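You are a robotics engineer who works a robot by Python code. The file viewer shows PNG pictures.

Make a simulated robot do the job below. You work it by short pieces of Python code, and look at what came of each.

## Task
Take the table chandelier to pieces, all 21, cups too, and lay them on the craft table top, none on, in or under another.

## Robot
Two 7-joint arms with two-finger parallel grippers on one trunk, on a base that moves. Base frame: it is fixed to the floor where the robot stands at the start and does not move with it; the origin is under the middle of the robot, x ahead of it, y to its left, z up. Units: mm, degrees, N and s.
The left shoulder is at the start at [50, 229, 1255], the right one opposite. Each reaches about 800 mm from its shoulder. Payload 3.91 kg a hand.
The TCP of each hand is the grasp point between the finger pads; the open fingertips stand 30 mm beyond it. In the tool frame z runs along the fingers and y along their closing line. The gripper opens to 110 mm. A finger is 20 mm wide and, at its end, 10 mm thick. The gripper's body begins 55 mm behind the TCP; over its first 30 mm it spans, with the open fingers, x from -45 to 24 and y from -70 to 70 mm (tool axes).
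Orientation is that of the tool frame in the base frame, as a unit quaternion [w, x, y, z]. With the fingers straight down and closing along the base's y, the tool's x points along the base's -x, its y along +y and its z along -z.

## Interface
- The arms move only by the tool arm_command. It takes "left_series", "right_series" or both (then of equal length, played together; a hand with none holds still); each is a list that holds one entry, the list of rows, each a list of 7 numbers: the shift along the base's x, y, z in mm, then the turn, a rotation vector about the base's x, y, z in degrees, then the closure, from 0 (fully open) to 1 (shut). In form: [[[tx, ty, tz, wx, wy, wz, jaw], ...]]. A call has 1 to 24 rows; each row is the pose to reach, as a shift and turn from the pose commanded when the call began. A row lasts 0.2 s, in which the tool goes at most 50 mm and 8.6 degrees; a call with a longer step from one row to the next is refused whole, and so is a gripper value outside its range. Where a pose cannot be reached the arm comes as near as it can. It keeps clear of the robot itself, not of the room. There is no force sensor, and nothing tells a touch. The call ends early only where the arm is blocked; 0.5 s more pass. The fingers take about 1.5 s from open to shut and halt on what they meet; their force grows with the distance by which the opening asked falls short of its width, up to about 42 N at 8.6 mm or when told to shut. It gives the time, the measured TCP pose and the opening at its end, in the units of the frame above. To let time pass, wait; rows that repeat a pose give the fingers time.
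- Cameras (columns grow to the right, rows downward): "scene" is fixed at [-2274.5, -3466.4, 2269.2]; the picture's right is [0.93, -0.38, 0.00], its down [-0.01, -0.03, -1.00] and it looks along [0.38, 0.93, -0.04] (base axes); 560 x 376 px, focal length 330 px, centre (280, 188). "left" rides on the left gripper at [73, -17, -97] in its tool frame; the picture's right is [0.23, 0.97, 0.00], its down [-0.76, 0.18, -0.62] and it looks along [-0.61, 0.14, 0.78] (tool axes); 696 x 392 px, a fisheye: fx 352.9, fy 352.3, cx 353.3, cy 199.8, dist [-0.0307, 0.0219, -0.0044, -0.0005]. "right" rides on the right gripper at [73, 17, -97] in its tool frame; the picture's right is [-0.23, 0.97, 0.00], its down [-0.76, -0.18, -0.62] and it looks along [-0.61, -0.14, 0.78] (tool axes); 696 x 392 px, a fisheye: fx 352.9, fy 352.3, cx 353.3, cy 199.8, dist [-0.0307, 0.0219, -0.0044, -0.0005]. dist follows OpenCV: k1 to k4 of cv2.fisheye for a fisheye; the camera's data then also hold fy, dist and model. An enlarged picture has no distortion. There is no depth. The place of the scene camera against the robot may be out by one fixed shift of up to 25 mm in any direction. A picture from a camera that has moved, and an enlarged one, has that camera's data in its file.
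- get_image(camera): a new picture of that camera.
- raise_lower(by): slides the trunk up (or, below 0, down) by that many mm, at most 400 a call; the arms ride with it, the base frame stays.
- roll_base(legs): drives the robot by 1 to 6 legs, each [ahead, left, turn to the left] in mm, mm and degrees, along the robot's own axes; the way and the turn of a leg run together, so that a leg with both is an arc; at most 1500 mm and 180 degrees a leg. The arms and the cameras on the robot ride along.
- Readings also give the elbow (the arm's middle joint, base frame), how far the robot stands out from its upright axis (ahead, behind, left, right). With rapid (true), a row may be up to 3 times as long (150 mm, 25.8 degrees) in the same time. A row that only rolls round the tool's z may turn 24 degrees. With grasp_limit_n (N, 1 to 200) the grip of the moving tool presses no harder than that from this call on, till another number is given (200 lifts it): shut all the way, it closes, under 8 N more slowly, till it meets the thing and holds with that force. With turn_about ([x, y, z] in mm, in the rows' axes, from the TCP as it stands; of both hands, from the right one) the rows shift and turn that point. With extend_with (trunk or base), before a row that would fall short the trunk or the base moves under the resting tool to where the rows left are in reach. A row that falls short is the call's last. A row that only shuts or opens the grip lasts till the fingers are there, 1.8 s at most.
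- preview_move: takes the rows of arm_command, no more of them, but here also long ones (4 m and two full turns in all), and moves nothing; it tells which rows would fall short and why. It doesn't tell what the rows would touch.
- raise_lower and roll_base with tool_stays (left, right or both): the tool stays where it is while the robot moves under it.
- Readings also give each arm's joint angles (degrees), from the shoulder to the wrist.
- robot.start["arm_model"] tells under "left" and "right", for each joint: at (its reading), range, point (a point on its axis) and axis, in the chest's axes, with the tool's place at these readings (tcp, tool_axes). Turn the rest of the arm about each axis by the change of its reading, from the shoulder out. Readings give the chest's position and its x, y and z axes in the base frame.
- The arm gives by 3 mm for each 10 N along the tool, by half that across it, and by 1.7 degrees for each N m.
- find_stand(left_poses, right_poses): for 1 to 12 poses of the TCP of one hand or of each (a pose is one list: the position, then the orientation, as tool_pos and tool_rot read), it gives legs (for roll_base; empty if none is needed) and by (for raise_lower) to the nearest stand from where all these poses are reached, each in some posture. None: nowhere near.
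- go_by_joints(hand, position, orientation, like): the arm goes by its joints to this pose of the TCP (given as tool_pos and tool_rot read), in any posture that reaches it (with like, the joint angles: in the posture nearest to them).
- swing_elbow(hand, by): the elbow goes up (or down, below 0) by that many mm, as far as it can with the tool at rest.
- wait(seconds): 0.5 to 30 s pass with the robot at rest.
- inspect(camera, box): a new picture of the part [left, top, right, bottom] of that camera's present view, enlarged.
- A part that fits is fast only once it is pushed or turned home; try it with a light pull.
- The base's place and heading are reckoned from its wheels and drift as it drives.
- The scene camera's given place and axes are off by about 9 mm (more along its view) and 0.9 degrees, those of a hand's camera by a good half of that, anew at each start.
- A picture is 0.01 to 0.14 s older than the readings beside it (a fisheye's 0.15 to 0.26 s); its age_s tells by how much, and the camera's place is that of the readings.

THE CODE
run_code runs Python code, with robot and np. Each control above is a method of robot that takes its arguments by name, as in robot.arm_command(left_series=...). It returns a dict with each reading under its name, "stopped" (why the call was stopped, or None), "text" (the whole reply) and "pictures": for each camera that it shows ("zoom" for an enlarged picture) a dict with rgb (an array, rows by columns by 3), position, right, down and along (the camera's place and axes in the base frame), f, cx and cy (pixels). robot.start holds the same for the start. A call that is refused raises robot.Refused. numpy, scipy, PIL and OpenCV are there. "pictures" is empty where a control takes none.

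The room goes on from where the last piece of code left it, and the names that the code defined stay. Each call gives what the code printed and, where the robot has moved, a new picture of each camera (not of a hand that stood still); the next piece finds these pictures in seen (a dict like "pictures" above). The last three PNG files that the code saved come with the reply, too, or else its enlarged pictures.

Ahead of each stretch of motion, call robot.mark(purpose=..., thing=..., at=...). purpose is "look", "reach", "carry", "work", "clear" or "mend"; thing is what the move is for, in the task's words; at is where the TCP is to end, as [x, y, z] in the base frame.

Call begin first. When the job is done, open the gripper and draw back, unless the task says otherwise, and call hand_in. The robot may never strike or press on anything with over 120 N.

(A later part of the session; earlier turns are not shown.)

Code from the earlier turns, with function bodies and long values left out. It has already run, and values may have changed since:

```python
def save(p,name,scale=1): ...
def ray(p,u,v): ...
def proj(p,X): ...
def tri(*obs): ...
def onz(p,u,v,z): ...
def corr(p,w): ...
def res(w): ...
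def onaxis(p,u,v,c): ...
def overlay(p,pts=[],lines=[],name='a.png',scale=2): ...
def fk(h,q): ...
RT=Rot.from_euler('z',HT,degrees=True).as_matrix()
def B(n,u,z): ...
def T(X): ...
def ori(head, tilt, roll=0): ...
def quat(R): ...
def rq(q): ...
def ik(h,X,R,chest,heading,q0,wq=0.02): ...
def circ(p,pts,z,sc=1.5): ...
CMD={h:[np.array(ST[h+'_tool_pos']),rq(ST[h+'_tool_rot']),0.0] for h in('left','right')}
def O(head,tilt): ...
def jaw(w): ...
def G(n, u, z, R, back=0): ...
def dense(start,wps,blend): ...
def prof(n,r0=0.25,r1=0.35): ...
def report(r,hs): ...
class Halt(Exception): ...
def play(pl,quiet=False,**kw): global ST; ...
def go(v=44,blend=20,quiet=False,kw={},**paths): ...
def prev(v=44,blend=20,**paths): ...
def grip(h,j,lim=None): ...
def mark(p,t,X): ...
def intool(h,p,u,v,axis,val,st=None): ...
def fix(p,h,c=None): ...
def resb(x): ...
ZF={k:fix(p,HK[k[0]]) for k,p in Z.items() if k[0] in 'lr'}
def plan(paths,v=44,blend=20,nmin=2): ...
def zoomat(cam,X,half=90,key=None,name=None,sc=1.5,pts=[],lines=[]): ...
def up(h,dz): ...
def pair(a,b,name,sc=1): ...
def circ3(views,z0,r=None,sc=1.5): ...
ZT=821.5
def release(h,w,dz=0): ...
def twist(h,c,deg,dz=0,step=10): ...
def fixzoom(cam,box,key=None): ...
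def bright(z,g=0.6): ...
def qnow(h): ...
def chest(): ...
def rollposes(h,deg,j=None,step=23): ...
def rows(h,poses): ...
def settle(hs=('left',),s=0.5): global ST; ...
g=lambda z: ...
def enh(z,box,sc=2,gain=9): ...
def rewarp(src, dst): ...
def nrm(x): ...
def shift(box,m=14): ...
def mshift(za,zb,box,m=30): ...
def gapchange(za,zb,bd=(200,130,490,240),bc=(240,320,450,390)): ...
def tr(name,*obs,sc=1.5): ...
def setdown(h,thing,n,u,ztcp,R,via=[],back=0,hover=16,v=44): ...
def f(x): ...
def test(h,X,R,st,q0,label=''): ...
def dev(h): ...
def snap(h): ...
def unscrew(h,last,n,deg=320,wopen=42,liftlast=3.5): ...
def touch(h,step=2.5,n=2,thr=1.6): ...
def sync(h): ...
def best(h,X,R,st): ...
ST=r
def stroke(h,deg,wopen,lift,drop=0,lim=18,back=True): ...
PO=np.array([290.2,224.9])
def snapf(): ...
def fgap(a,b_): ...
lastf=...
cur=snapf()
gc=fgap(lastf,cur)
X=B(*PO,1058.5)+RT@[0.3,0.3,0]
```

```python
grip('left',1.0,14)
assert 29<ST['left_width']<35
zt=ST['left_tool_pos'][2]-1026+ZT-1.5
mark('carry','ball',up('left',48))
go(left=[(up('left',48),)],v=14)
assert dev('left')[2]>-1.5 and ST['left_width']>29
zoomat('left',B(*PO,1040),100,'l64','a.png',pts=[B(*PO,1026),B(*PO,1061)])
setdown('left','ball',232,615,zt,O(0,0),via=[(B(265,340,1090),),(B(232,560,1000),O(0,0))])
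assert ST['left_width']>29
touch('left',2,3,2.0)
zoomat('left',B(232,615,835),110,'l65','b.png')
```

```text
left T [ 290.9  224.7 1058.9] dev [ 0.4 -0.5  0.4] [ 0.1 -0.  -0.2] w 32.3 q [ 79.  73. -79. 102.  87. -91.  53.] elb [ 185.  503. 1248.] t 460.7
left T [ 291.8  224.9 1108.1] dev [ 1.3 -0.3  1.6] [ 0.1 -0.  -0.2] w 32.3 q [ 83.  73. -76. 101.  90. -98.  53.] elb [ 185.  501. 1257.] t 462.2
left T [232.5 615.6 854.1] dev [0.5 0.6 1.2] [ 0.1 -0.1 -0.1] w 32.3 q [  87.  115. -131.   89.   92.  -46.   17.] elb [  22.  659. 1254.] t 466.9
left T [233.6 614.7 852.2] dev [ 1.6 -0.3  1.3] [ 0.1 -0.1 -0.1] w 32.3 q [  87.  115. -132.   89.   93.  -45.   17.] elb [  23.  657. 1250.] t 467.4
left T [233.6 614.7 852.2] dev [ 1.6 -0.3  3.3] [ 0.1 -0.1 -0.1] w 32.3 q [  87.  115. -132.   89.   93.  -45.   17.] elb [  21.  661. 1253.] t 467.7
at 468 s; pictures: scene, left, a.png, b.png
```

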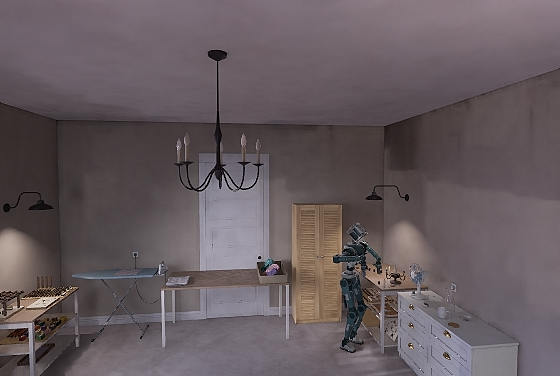

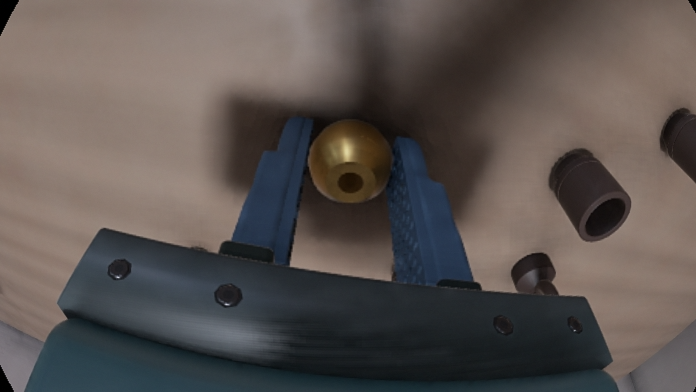

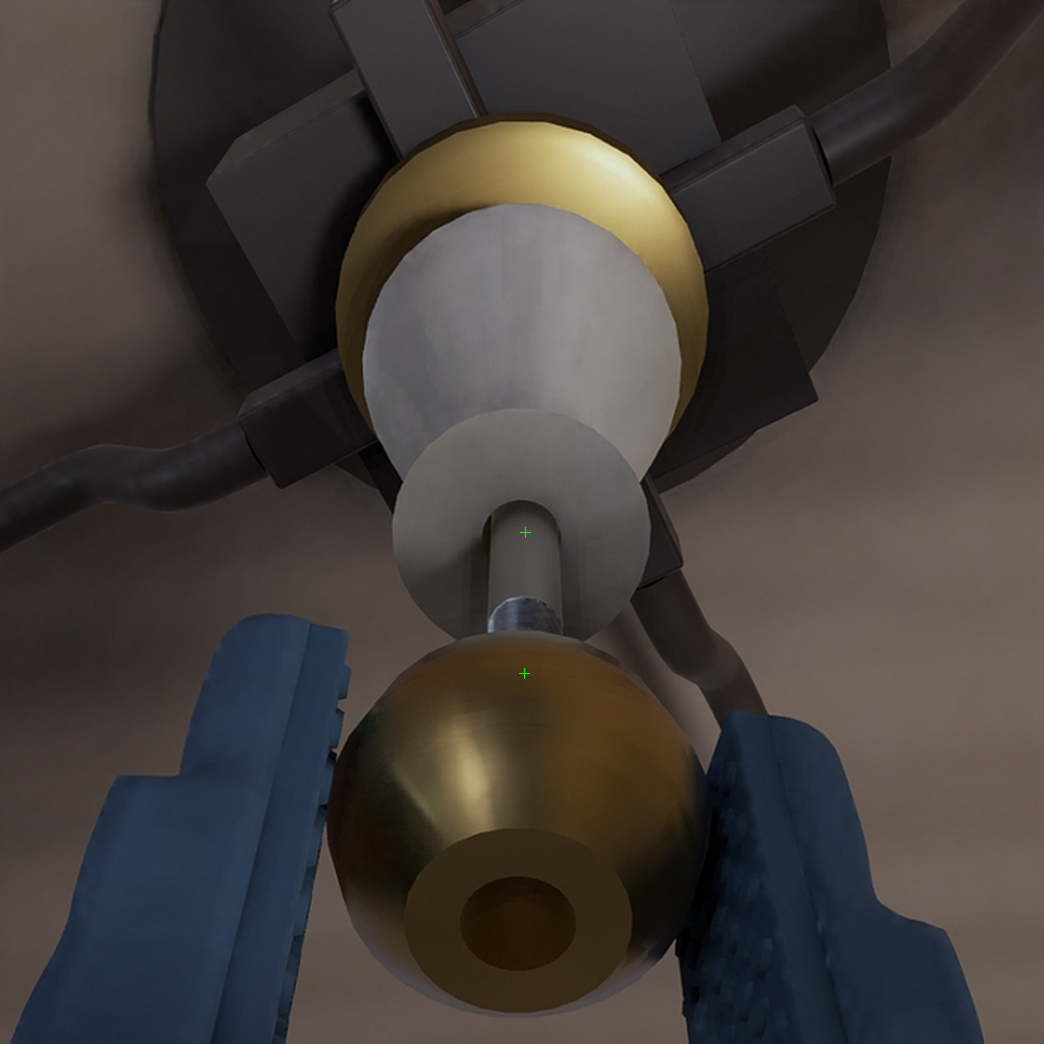

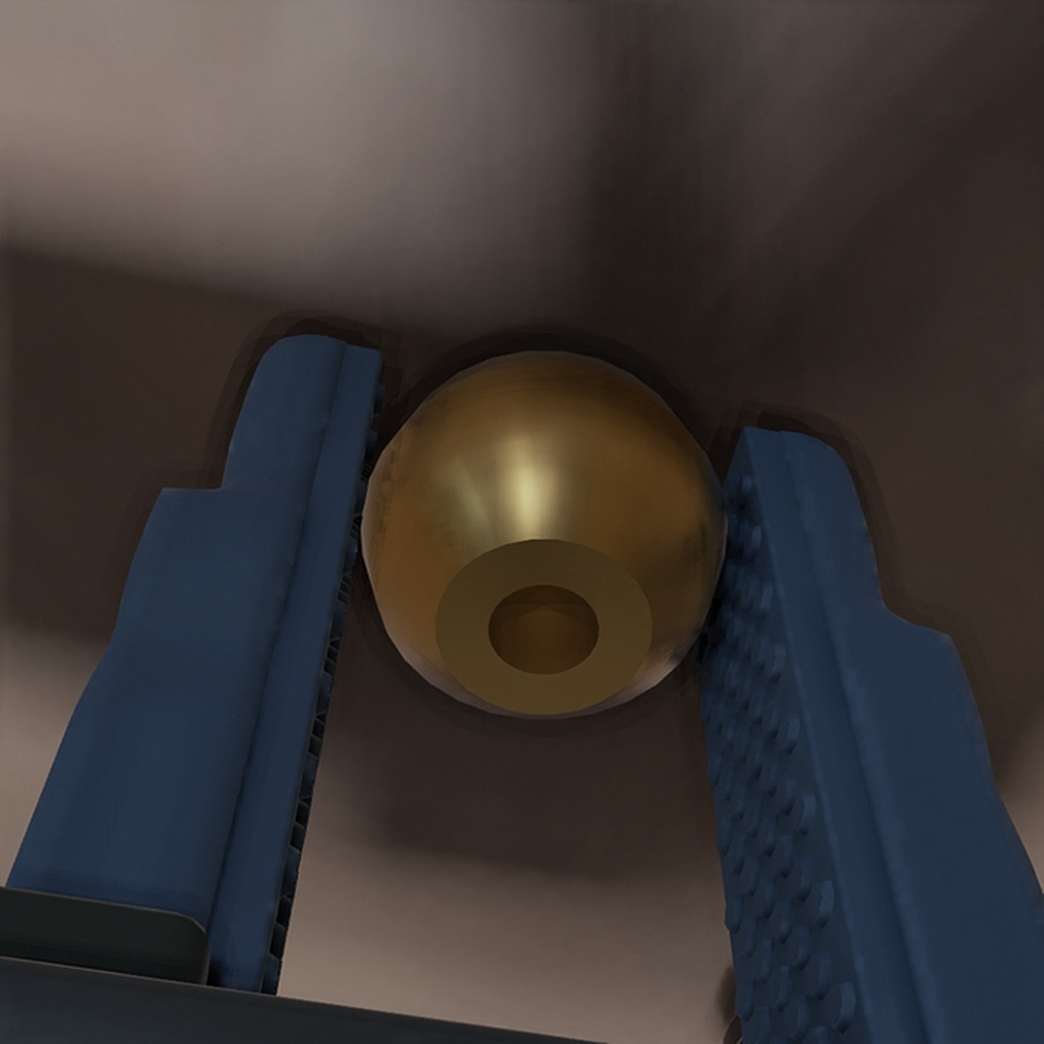

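```python
mark('clear','ball',up('left',120))
release('left',68)
RS=O(-27,45)
X=G(*PO,969.5,RS,18)+RT@[0.3,0.3,-0.5]
Xp=G(*PO,969.5,RS,75)
path=[(up('left',120),),(B(205,440,1030),O(-15,20)),(Xp+RT@[-8,15,8],RS),(Xp,)]
prev(left=path+[(X,),(X+[0,0,125],)])
mark('reach','vase',X)
go(left=path,blend=25)
settle()
zoomat('left',B(*PO,975),110,'l66','a.png',pts=[B(*PO,969.5),B(*PO,1026),B(*PO,943)])
```

```text
21 every row is in reach
left T [ 244.4  248.4 1023.7] dev [ 1.4 -0.6  1.2] [ 0.1 -0.1 -0. ] w 68.2 q [  86.   94. -112.  139.   22.  -61.   85.] elb [ 119.  592. 1253.] t 472.3
left T [ 244.4  248.4 1023.9] dev [ 1.4 -0.6  1.4] [ 0.2 -0.1 -0.1] w 68.2 q [  86.   94. -112.  139.   22.  -61.   85.] elb [ 121.  593. 1253.] t 472.8
at 473 s; pictures: scene, left, a.png
```

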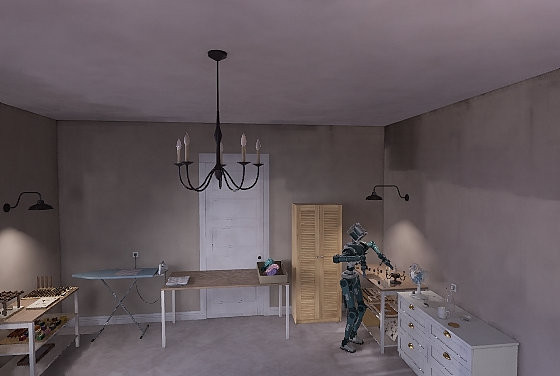

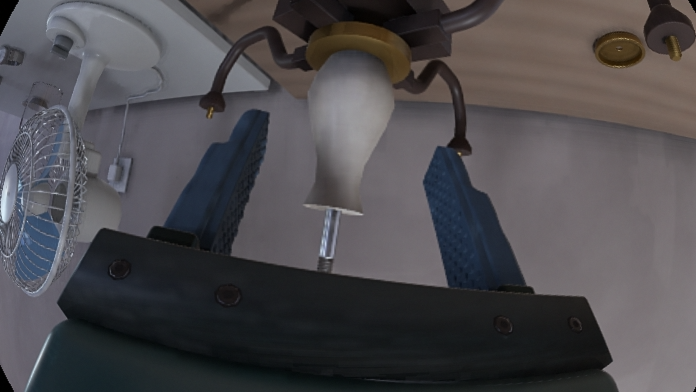

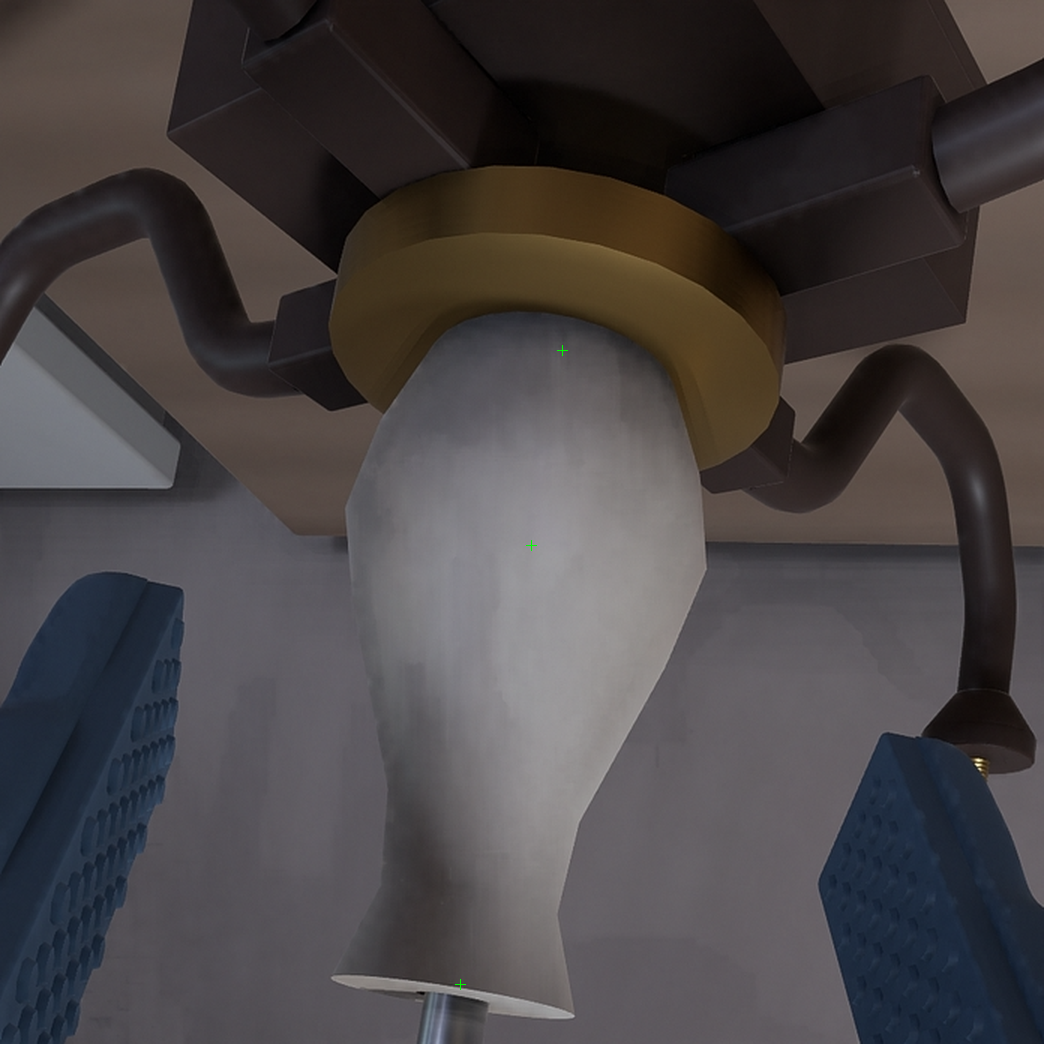

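```python
X=G(*PO,970,RS,13)-dev('left')*0.7+RT@[-0.3,-0.5,0]
mark('reach','vase',X)
go(left=[(X,)],v=25)
grip('left',1.0,20)
assert 41<ST['left_width']<48
zv=ST['left_tool_pos'][2]
zoomat('left',B(*PO,975),120,'l67','a.png')
mark('carry','vase',up('left',128))
go(left=[(up('left',40),)],v=12)
assert dev('left')[2]>-2.5
go(left=[(up('left',88),)],v=18)
zoomat('left',B(*PO,1085),140,'l68','b.png')
```

```text
left T [280.2 227.  978.7] dev [-0.5 -1.9  0.5] [ 0.2 -0.1 -0.1] w 68.2 q [  81.   84. -114.  126.   17.  -55.   92.] elb [ 150.  558. 1250.] t 474.1
left T [281.2 228.9 979.5] dev [ 0.5 -0.1  1.3] [ 0.2 -0.2  0.2] w 45.1 q [  81.   84. -114.  126.   17.  -55.   92.] elb [ 150.  558. 1250.] t 475.8
left T [ 280.8  229.7 1020.7] dev [0.1 0.7 2.5] [ 0.4 -0.1  0.3] w 45.1 q [  85.   88. -109.  130.   26.  -58.   84.] elb [ 141.  571. 1254.] t 477.1
left T [ 280.1  228.1 1107.1] dev [-0.6 -0.8  0.9] [ 0.1 -0.1 -0. ] w 45.1 q [ 92.  92. -98. 135.  44. -67.  71.] elb [ 130.  585. 1261.] t 478.8
at 479 s; pictures: scene, left, a.png, b.png
```

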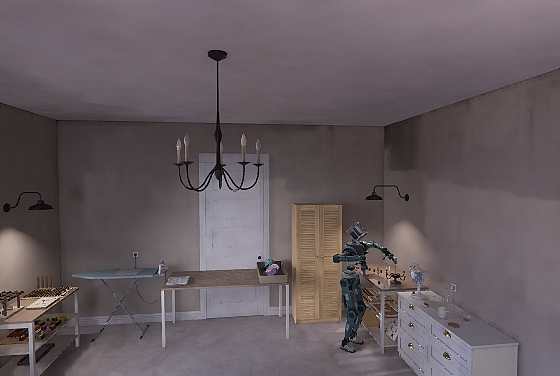

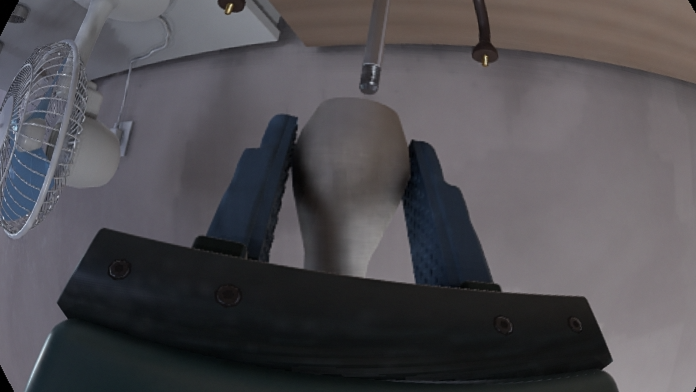

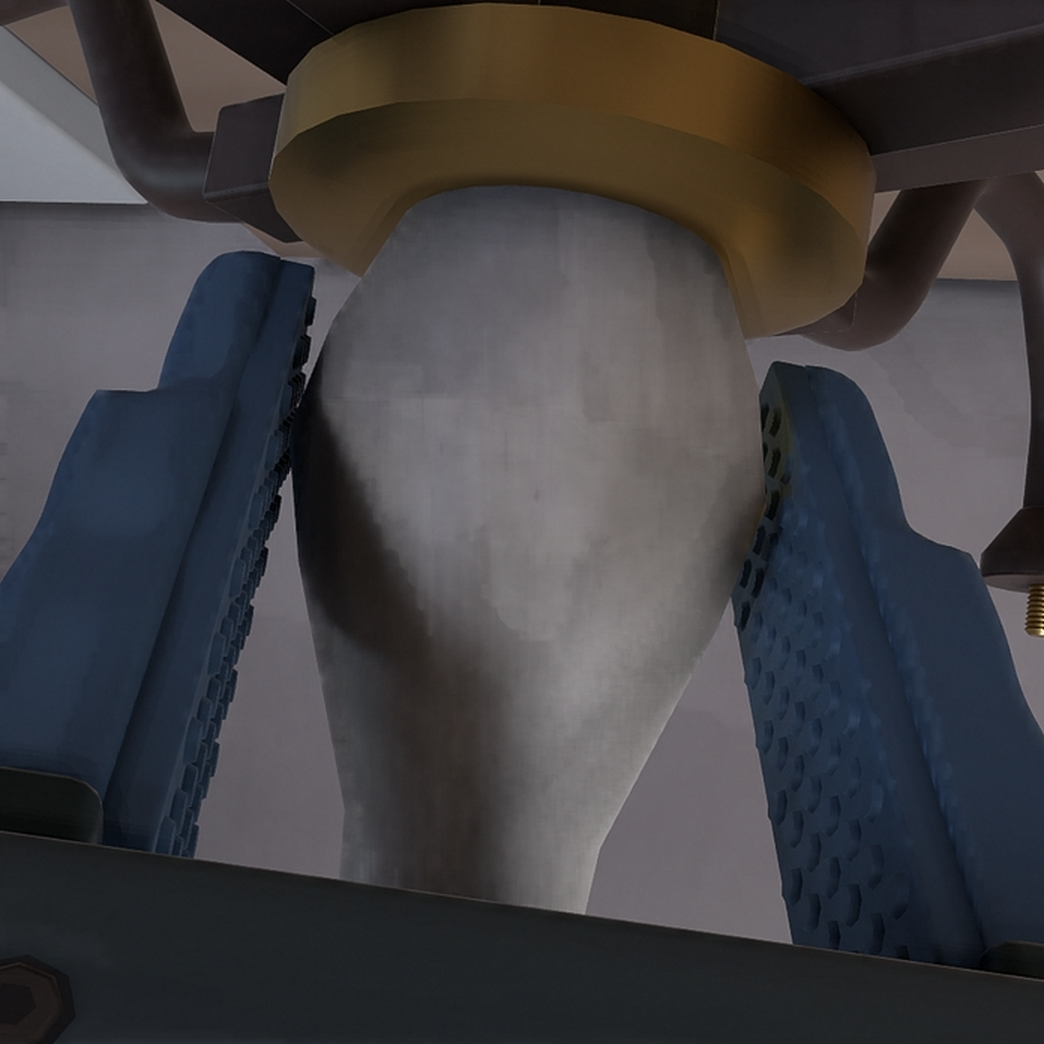

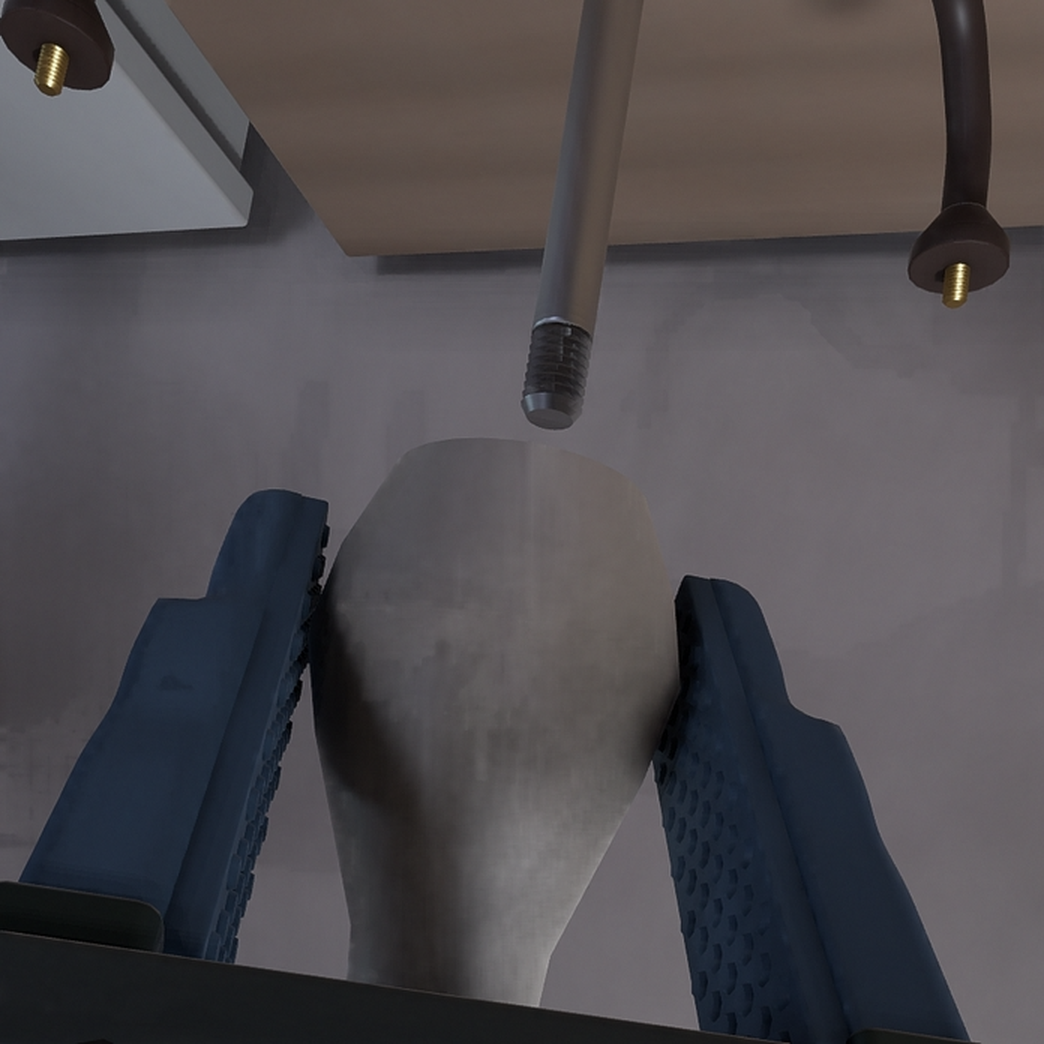

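```python
R2=O(0,45)
test('left',G(525,415,844,R2,13),R2,(-295.4,250.9,-44.8,1262),qnow('left'))
setdown('left','vase',525,415,853,R2,via=[(B(370,370,1090),O(-10,45)),(G(525,415,980,R2,13),R2)],back=13,v=38)
assert ST['left_width']>41
touch('left',2,3,2.0)
zoomat('left',B(525,415,850),130,'l69','a.png')
```

```text
[  55.   69. -100.   57.   32.  -21.   93.] err 0.0 margin 47 (j3) elb [ 174.  505. 1186.]
left T [515.  415.4 855.3] dev [-0.8  0.4  2.3] [-0.   0.1  0.2] w 45.1 q [  62.   69. -112.   57.   31.  -19.  100.] elb [ 178.  495. 1196.] t 483.5
at 484 s; pictures: scene, left, a.png
```

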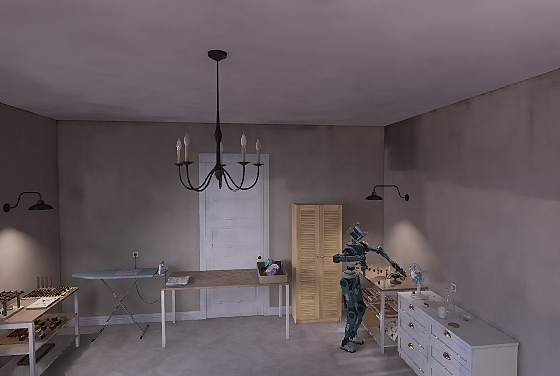

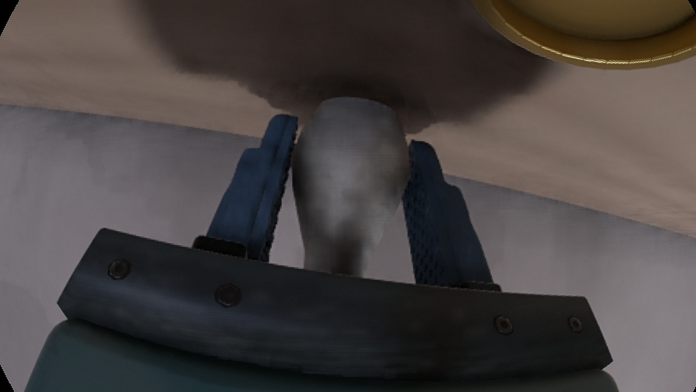

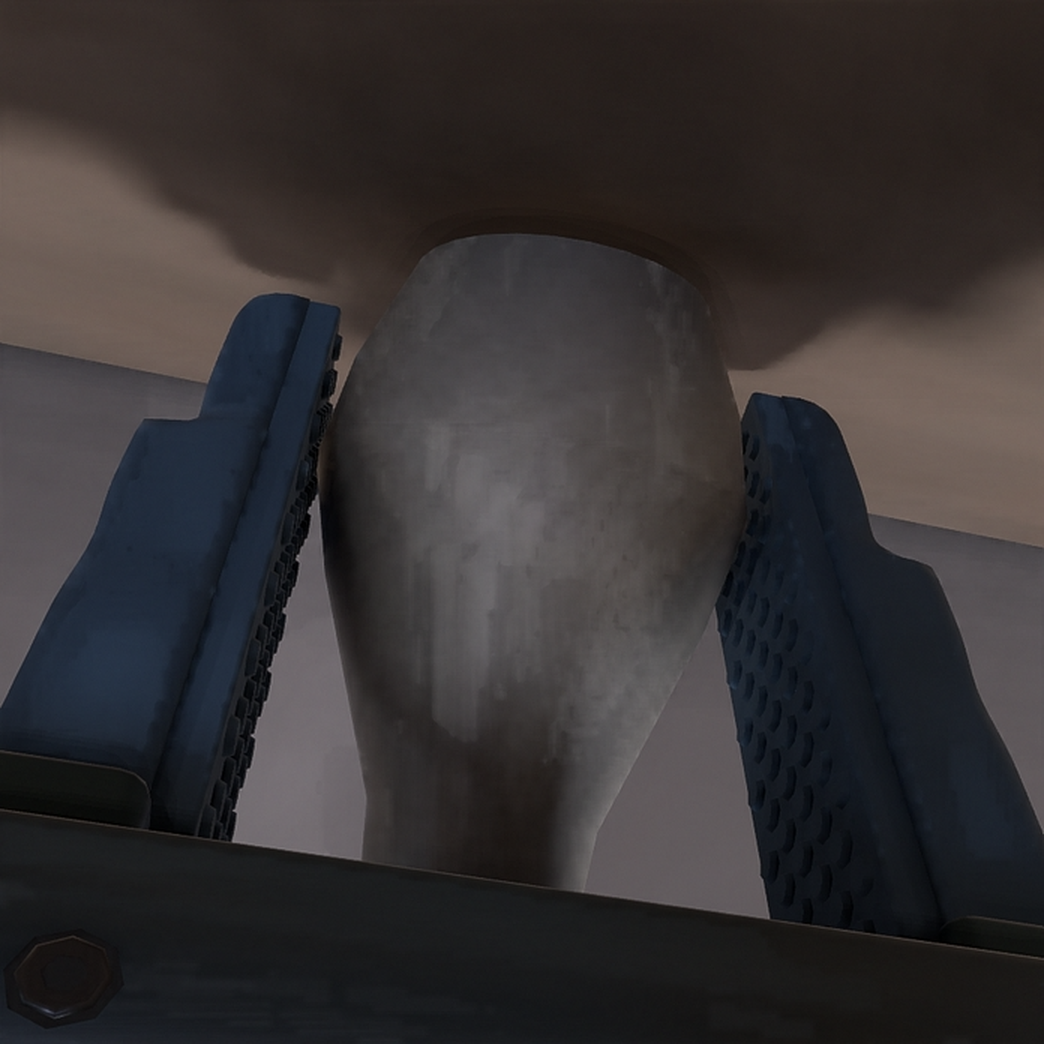

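```python
def backoff(h,d): return CMD[h][0]-CMD[h][1].apply([0,0,d])
mark('clear','vase',backoff('left',70))
release('left',80)
Xp=G(*PO,941,RS,72)
path=[(backoff('left',70),),(B(400,405,1010),),(B(235,330,1025),O(-20,45)),(Xp+RT@[-12,8,12],RS),(Xp,)]
prev(left=path+[(G(*PO,941,RS,20),)])
mark('reach','cover disc',G(*PO,941,RS,20))
go(left=path,blend=25,quiet=True)
settle()
zoomat('left',B(*PO,945),110,'l70','a.png',pts=[B(*PO,943),B(*PO,937)])
```

```text
16 every row is in reach
left T [245.4 246.9 994.4] dev [ 0.5 -1.1  2.5] [ 0.3 -0.2 -0.1] w 80.0 q [  72.   90. -106.  135.   15.  -59.   92.] elb [ 129.  584. 1251.] t 488.2
at 488 s; pictures: scene, left, a.png
```

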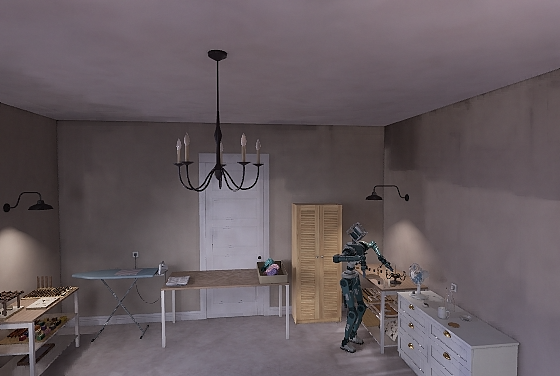

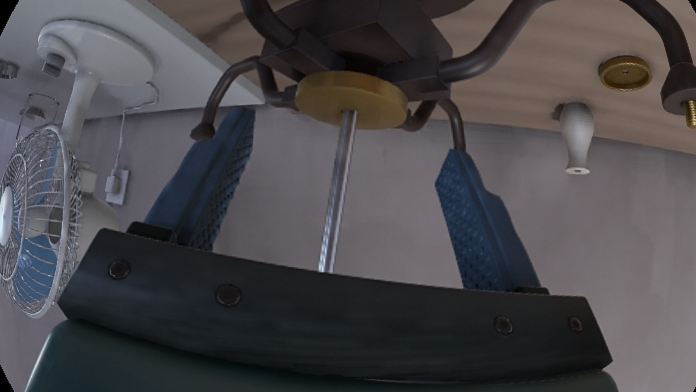

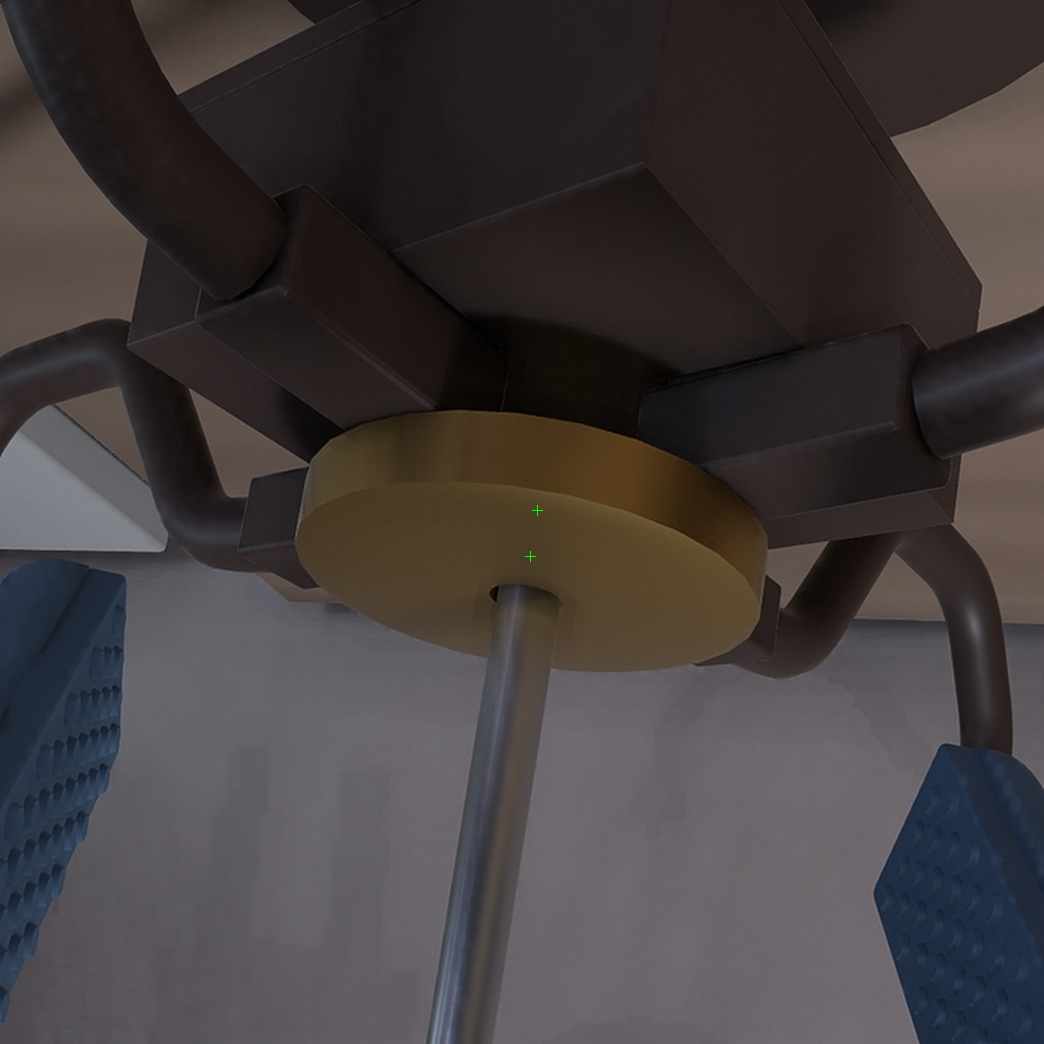

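```python
X=G(*PO,944.5,RS,19)-dev('left')*0.55
mark('reach','cover disc',X)
go(left=[(X,)],v=22)
grip('left',1.0,16)
assert 55<ST['left_width']<61
zoomat('left',B(*PO,950),120,'l71','a.png')
mark('carry','cover disc',up('left',135))
go(left=[(up('left',35),)],v=12)
assert dev('left')[2]>-2.5 and ST['left_width']>55
go(left=[(up('left',100),)],v=20)
zoomat('left',B(*PO,1075),130,'l72','b.png')
```

```text
left T [279.5 231.6 959.4] dev [ 1.6 -0.   2.8] [ 0.4 -0.2 -0. ] w 80.0 q [  70.   83. -106.  125.   13.  -55.   95.] elb [ 151.  555. 1236.] t 489.3
left T [279.6 232.  959.5] dev [1.7 0.4 2.9] [ 0.4 -0.2 -0. ] w 57.6 q [  70.   83. -106.  125.   13.  -55.   95.] elb [ 153.  556. 1241.] t 491.1
left T [278.1 230.3 992.3] dev [ 0.1 -1.3  0.7] [ 0.4 -0.2 -0. ] w 57.6 q [  73.   86. -103.  129.   20.  -56.   88.] elb [ 143.  570. 1246.] t 492.3
left T [ 278.   231.6 1093.7] dev [0.1 0.  2.1] [ 0.3 -0.3 -0.1] w 57.6 q [ 82.  92. -90. 135.  41. -65.  73.] elb [ 125.  591. 1262.] t 493.9
at 494 s; pictures: scene, left, a.png, b.png
```

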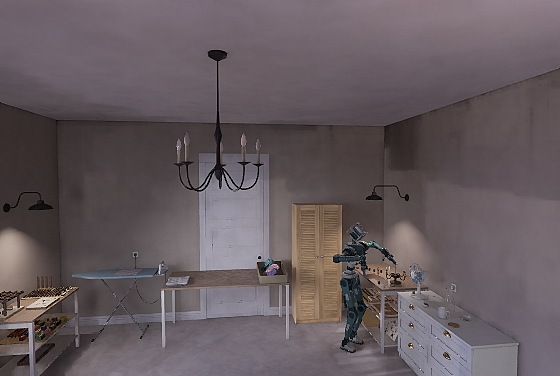

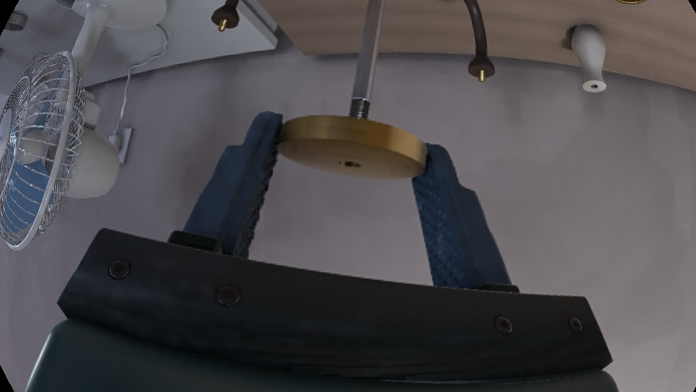

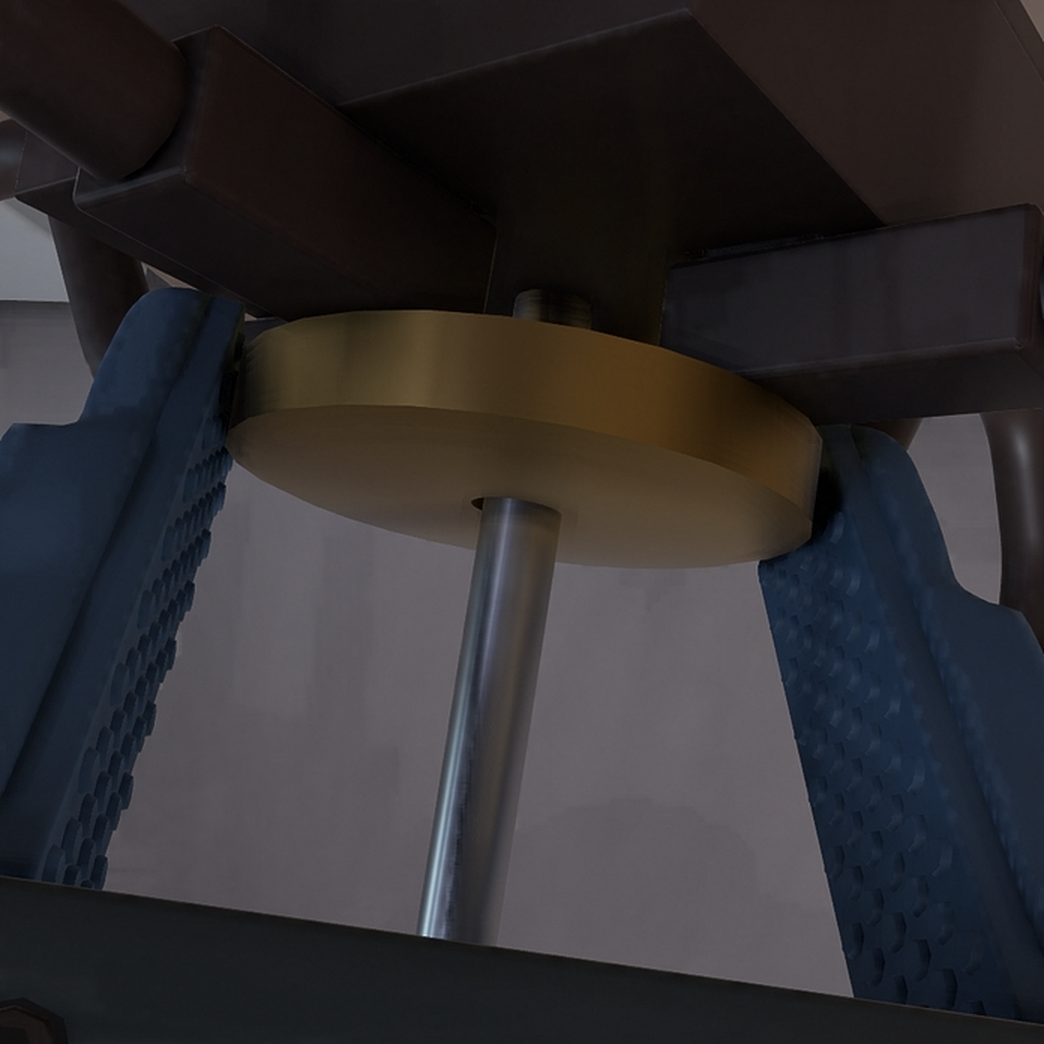

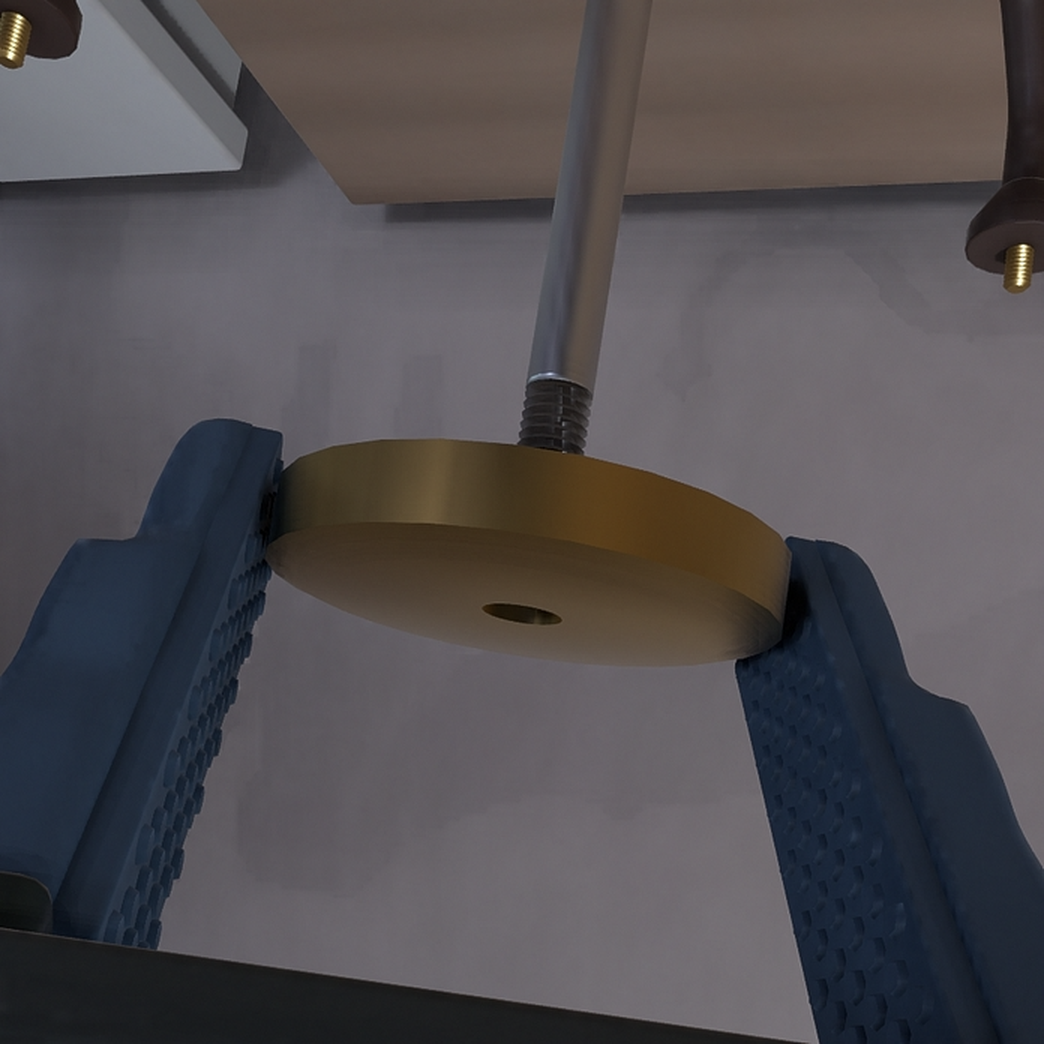

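```python
R3=O(-15,45)
st2=(-295.4,250.9,-44.8,1262)
test('left',G(243,505,836,R3,19),R3,st2,qnow('left'))
via=[(up('left',10),),(B(265,330,1095),),(G(243,495,1000,R3,19),R3)]
X=G(243,505,0,R3,19);X[2]=849
prev(left=via+[(X,)])
setdown('left','cover disc',243,505,849,R3,via=via,back=19,v=38)
assert ST['left_width']>55
zoomat('left',B(243,505,835),130,'l73','a.png')
```

```text
[  70.  103. -145.  111.  -46.  -40.  148.] err 0.0 margin 2 (j3) elb [  72.  638. 1268.]
15 every row is in reach
time: 498.3
left_tool_pos: [767.9, 254.2, 860.4]
left_tool_rot: [0.369, 0.231, 0.895, -0.097]
left_width: 57.6
left_joint angles: [113.8, 146.3, -146.7, 111.5, 20.3, -20.6, 40.6]
left_elbow: [455.4, 488.8, 1144.0]
left hand out of reach, approached as far as the arm can: row 2 (row 2: joint 2, 3 at its end (1 is at the shoulder); short by 5.0 mm and 0.0 degrees)
right_tool_pos: [36.0, -336.6, 1100.2]
right_tool_rot: [0.04, 0.356, 0.933, -0.018]
right_width: 60.4
right_joint angles: [75.6, 95.0, -70.8, 130.5, -87.8, 88.2, -161.1]
right_elbow: [-244.3, -189.1, 1273.8]
left joints allow a turn about the tool's z of: [210.0, -130.0]
trunk travel left (down, up): [-485.0, 18.0]
robot x, y, heading: [195.8, 127.9, -58.9]
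stands out: [357.0, 295.0, 604.0, 602.0]
chest position: [194.9, 127.1, 1262.9]
chest axes: [[0.5186, -0.855, 0.0], [0.855, 0.5186, -0.0001], [0.0001, 0.0, 1.0]]
left T [230.6 507.  860.4] dev [ 0.6 -1.4 11.4] [-0.1  0.2 -0. ] w 57.6 q [ 114.  146. -147.  112.   20.  -21.   41.] elb [-129.  659. 1144.] t 498.3
Traceback (most recent call last):
  File "code91", line 8, in <module>
    setdown('left','cover disc',243,505,849,R3,via=via,back=19,v=38)
    ~~~~~~~^^^^^^^^^^^^^^^^^^^^^^^^^^^^^^^^^^^^^^^^^^^^^^^^^^^^^^^^^
  File "code42", line 6, in setdown
    go(**{h:[(X,)]},v=8)
    ~~^^^^^^^^^^^^^^^^^^
  File "code12", line 55, in go
    def go(v=44,blend=20,quiet=False,kw={},**paths): return play(plan(paths,v,blend),quiet,**kw)
                                                            ~~~~^^^^^^^^^^^^^^^^^^^^^^^^^^^^^^^^
  File "code12", line 52, in play
    raise Halt(r['stopped'])
Halt: None
at 498 s; pictures: scene, left
```

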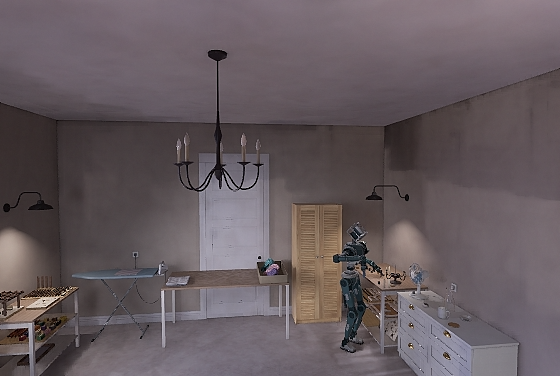

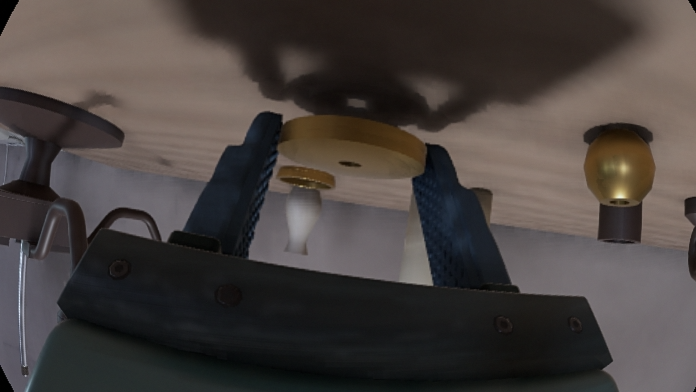

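```python
sync('left')
for d in([0,0,-10.5],[8,-12,-10.5],[14,-22,-10.5]):
    print(d);prev(left=[(CMD['left'][0]+RT@d,)],v=8)
```

```text
[0, 0, -10.5]
2 left hand would fall short: row 1, 2 (row 1: joint 2, 3 at its end (1 is at the shoulder); short by 4.0 mm and 0.0 degrees; another posture of the arm reaches the last pose; with extend_with the robot looks for a place from which the rows are in reach)
[8, -12, -10.5]
3 left hand would fall short: row 2, 3 (row 2: joint 2, 3 at its end (1 is at the shoulder); short by 9.0 mm and 0.0 degrees; another posture of the arm reaches the last pose; with extend_with the robot looks for a place from which the rows are in reach)
[14, -22, -10.5]
5 left hand would fall short: row 2, 3, 4, 5 (row 2: joint 2, 3 at its end (1 is at the shoulder); short by 8.0 mm and 0.0 degrees; another posture of the arm reaches the last pose; with extend_with the robot looks for a place from which the rows are in reach)
at 498 s; pictures: scene
```

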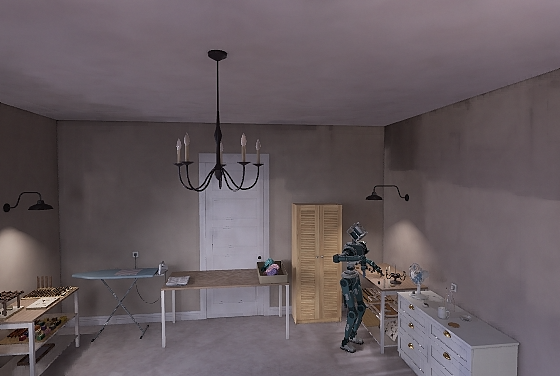

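```python
mark('carry','cover disc',up('left',-10))
r=robot.raise_lower(by=-10);ST=r;print(r['text'][:420]);sync('left');sync('right');report(r,['left'])
zoomat('left',B(243,505,835),110,'l73','a.png')
```

```text
time: 499.0
left_tool_pos: [769.2, 254.1, 848.8]
left_tool_rot: [0.37, 0.23, 0.895, -0.097]
left_width: 57.6
left_joint angles: [114.2, 146.7, -146.6, 111.5, 21.0, -20.9, 39.5]
left_elbow: [455.2, 487.8, 1135.8]
right_tool_pos: [35.2, -337.9, 1088.2]
right_tool_rot: [0.04, 0.356, 0.933, -0.018]
right_width: 60.4
right_joint angles: [78.3, 94.9, -73.5, 130.5, -88.0, 88.5, -161.1]
right_elbow: [-246.7, -189.7, 1261.1]

left T [231.9 507.3 848.8] dev [0. 0. 0.] [0. 0. 0.] w 57.6 q [ 114.  147. -147.  112.   21.  -21.   40.] elb [-129.  658. 1136.] t 499.0
at 499 s; pictures: scene, right, left, a.png
```

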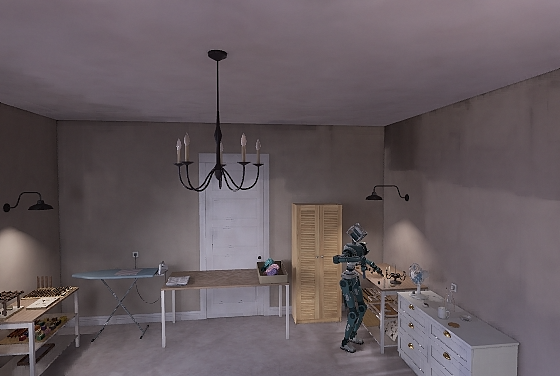

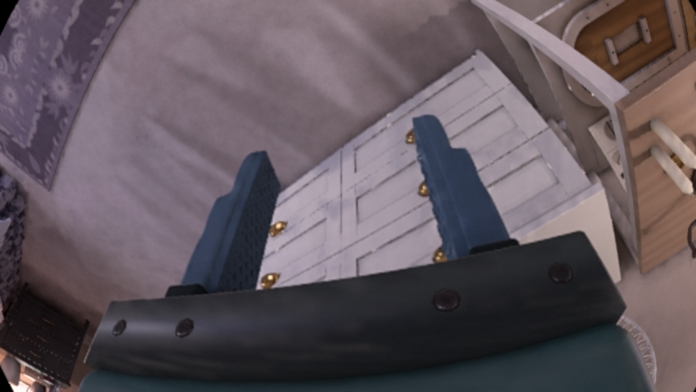

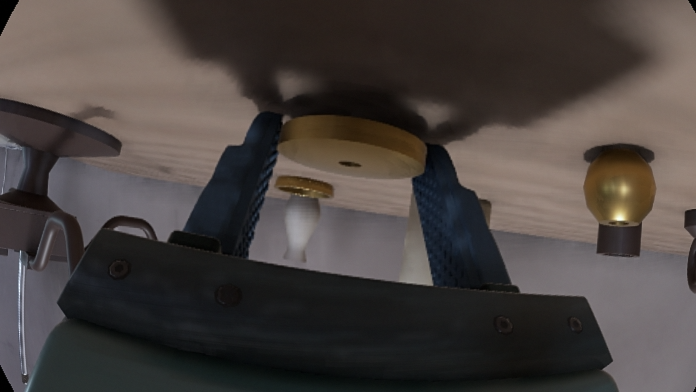

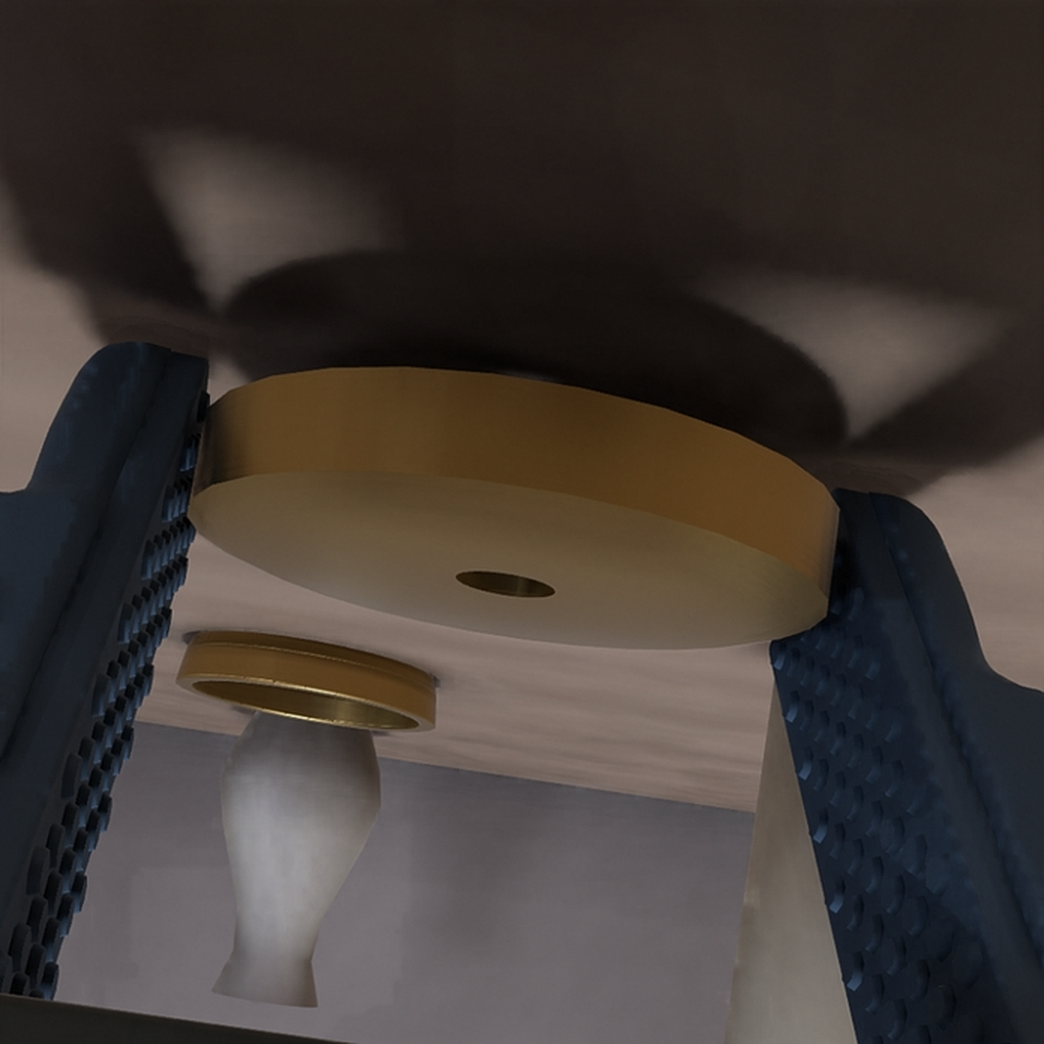

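```python
mark('clear','cover disc',up('left',60))
release('left',80)
def onarm(k,u,v,ang,sc=1.5,shift=(0,0)):
    o,d=ray(ZF[k],u/sc,v/sc);c=B(PO[0]+shift[0],PO[1]+shift[1],0);e=RT@[np.cos(np.radians(ang)),np.sin(np.radians(ang)),0];m=np.cross(e,[0,0,1])
    X=o+d*((c-o)@m)/(d@m);return round(float((X-c)@e),1),round(float(X[2]),1)
print('C',[onarm('l66',u,v,18.7) for u,v in [(787,447),(808,490),(860,410),(900,368),(950,420),(980,500),(987,600),(985,692),(980,752)]])
print('D',[onarm('l3c',u,v,288.5,shift=(0.5,-4)) for u,v in [(655,462),(620,465),(605,435),(585,425),(520,450),(460,485),(428,525)]])
print('D',[onarm('r2',u,v,288.5,shift=(0.5,-4)) for u,v in [(415,648),(375,655),(345,642),(310,625),(230,655),(195,690),(178,728)]])
print('B',[onarm('r31',u,v,108.3,shift=(0.5,-4)) for u,v in [(0,385),(150,355),(290,390),(355,455)]])
zoomat('left',B(243,505,835),110,'l74','a.png')
```

```text
C [(59.1, 926.8), (67.8, 930.1), (82.3, 908.2), (95.7, 892.9), (120.6, 890.4), (140.5, 898.1), (150.8, 916.0), (155.8, 934.8), (157.0, 947.8)]
D [(51.7, 930.2), (68.9, 925.9), (89.1, 901.8), (105.5, 889.7), (134.6, 894.3), (155.8, 908.0), (155.4, 930.8)]
D [(50.9, 932.7), (67.2, 927.9), (79.1, 913.9), (93.8, 895.8), (130.6, 893.8), (146.8, 906.1), (154.2, 924.2)]
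B [(109.2, 891.0), (135.8, 893.4), (153.4, 912.7), (156.4, 933.2)]
at 500 s; pictures: scene, left, a.png
```

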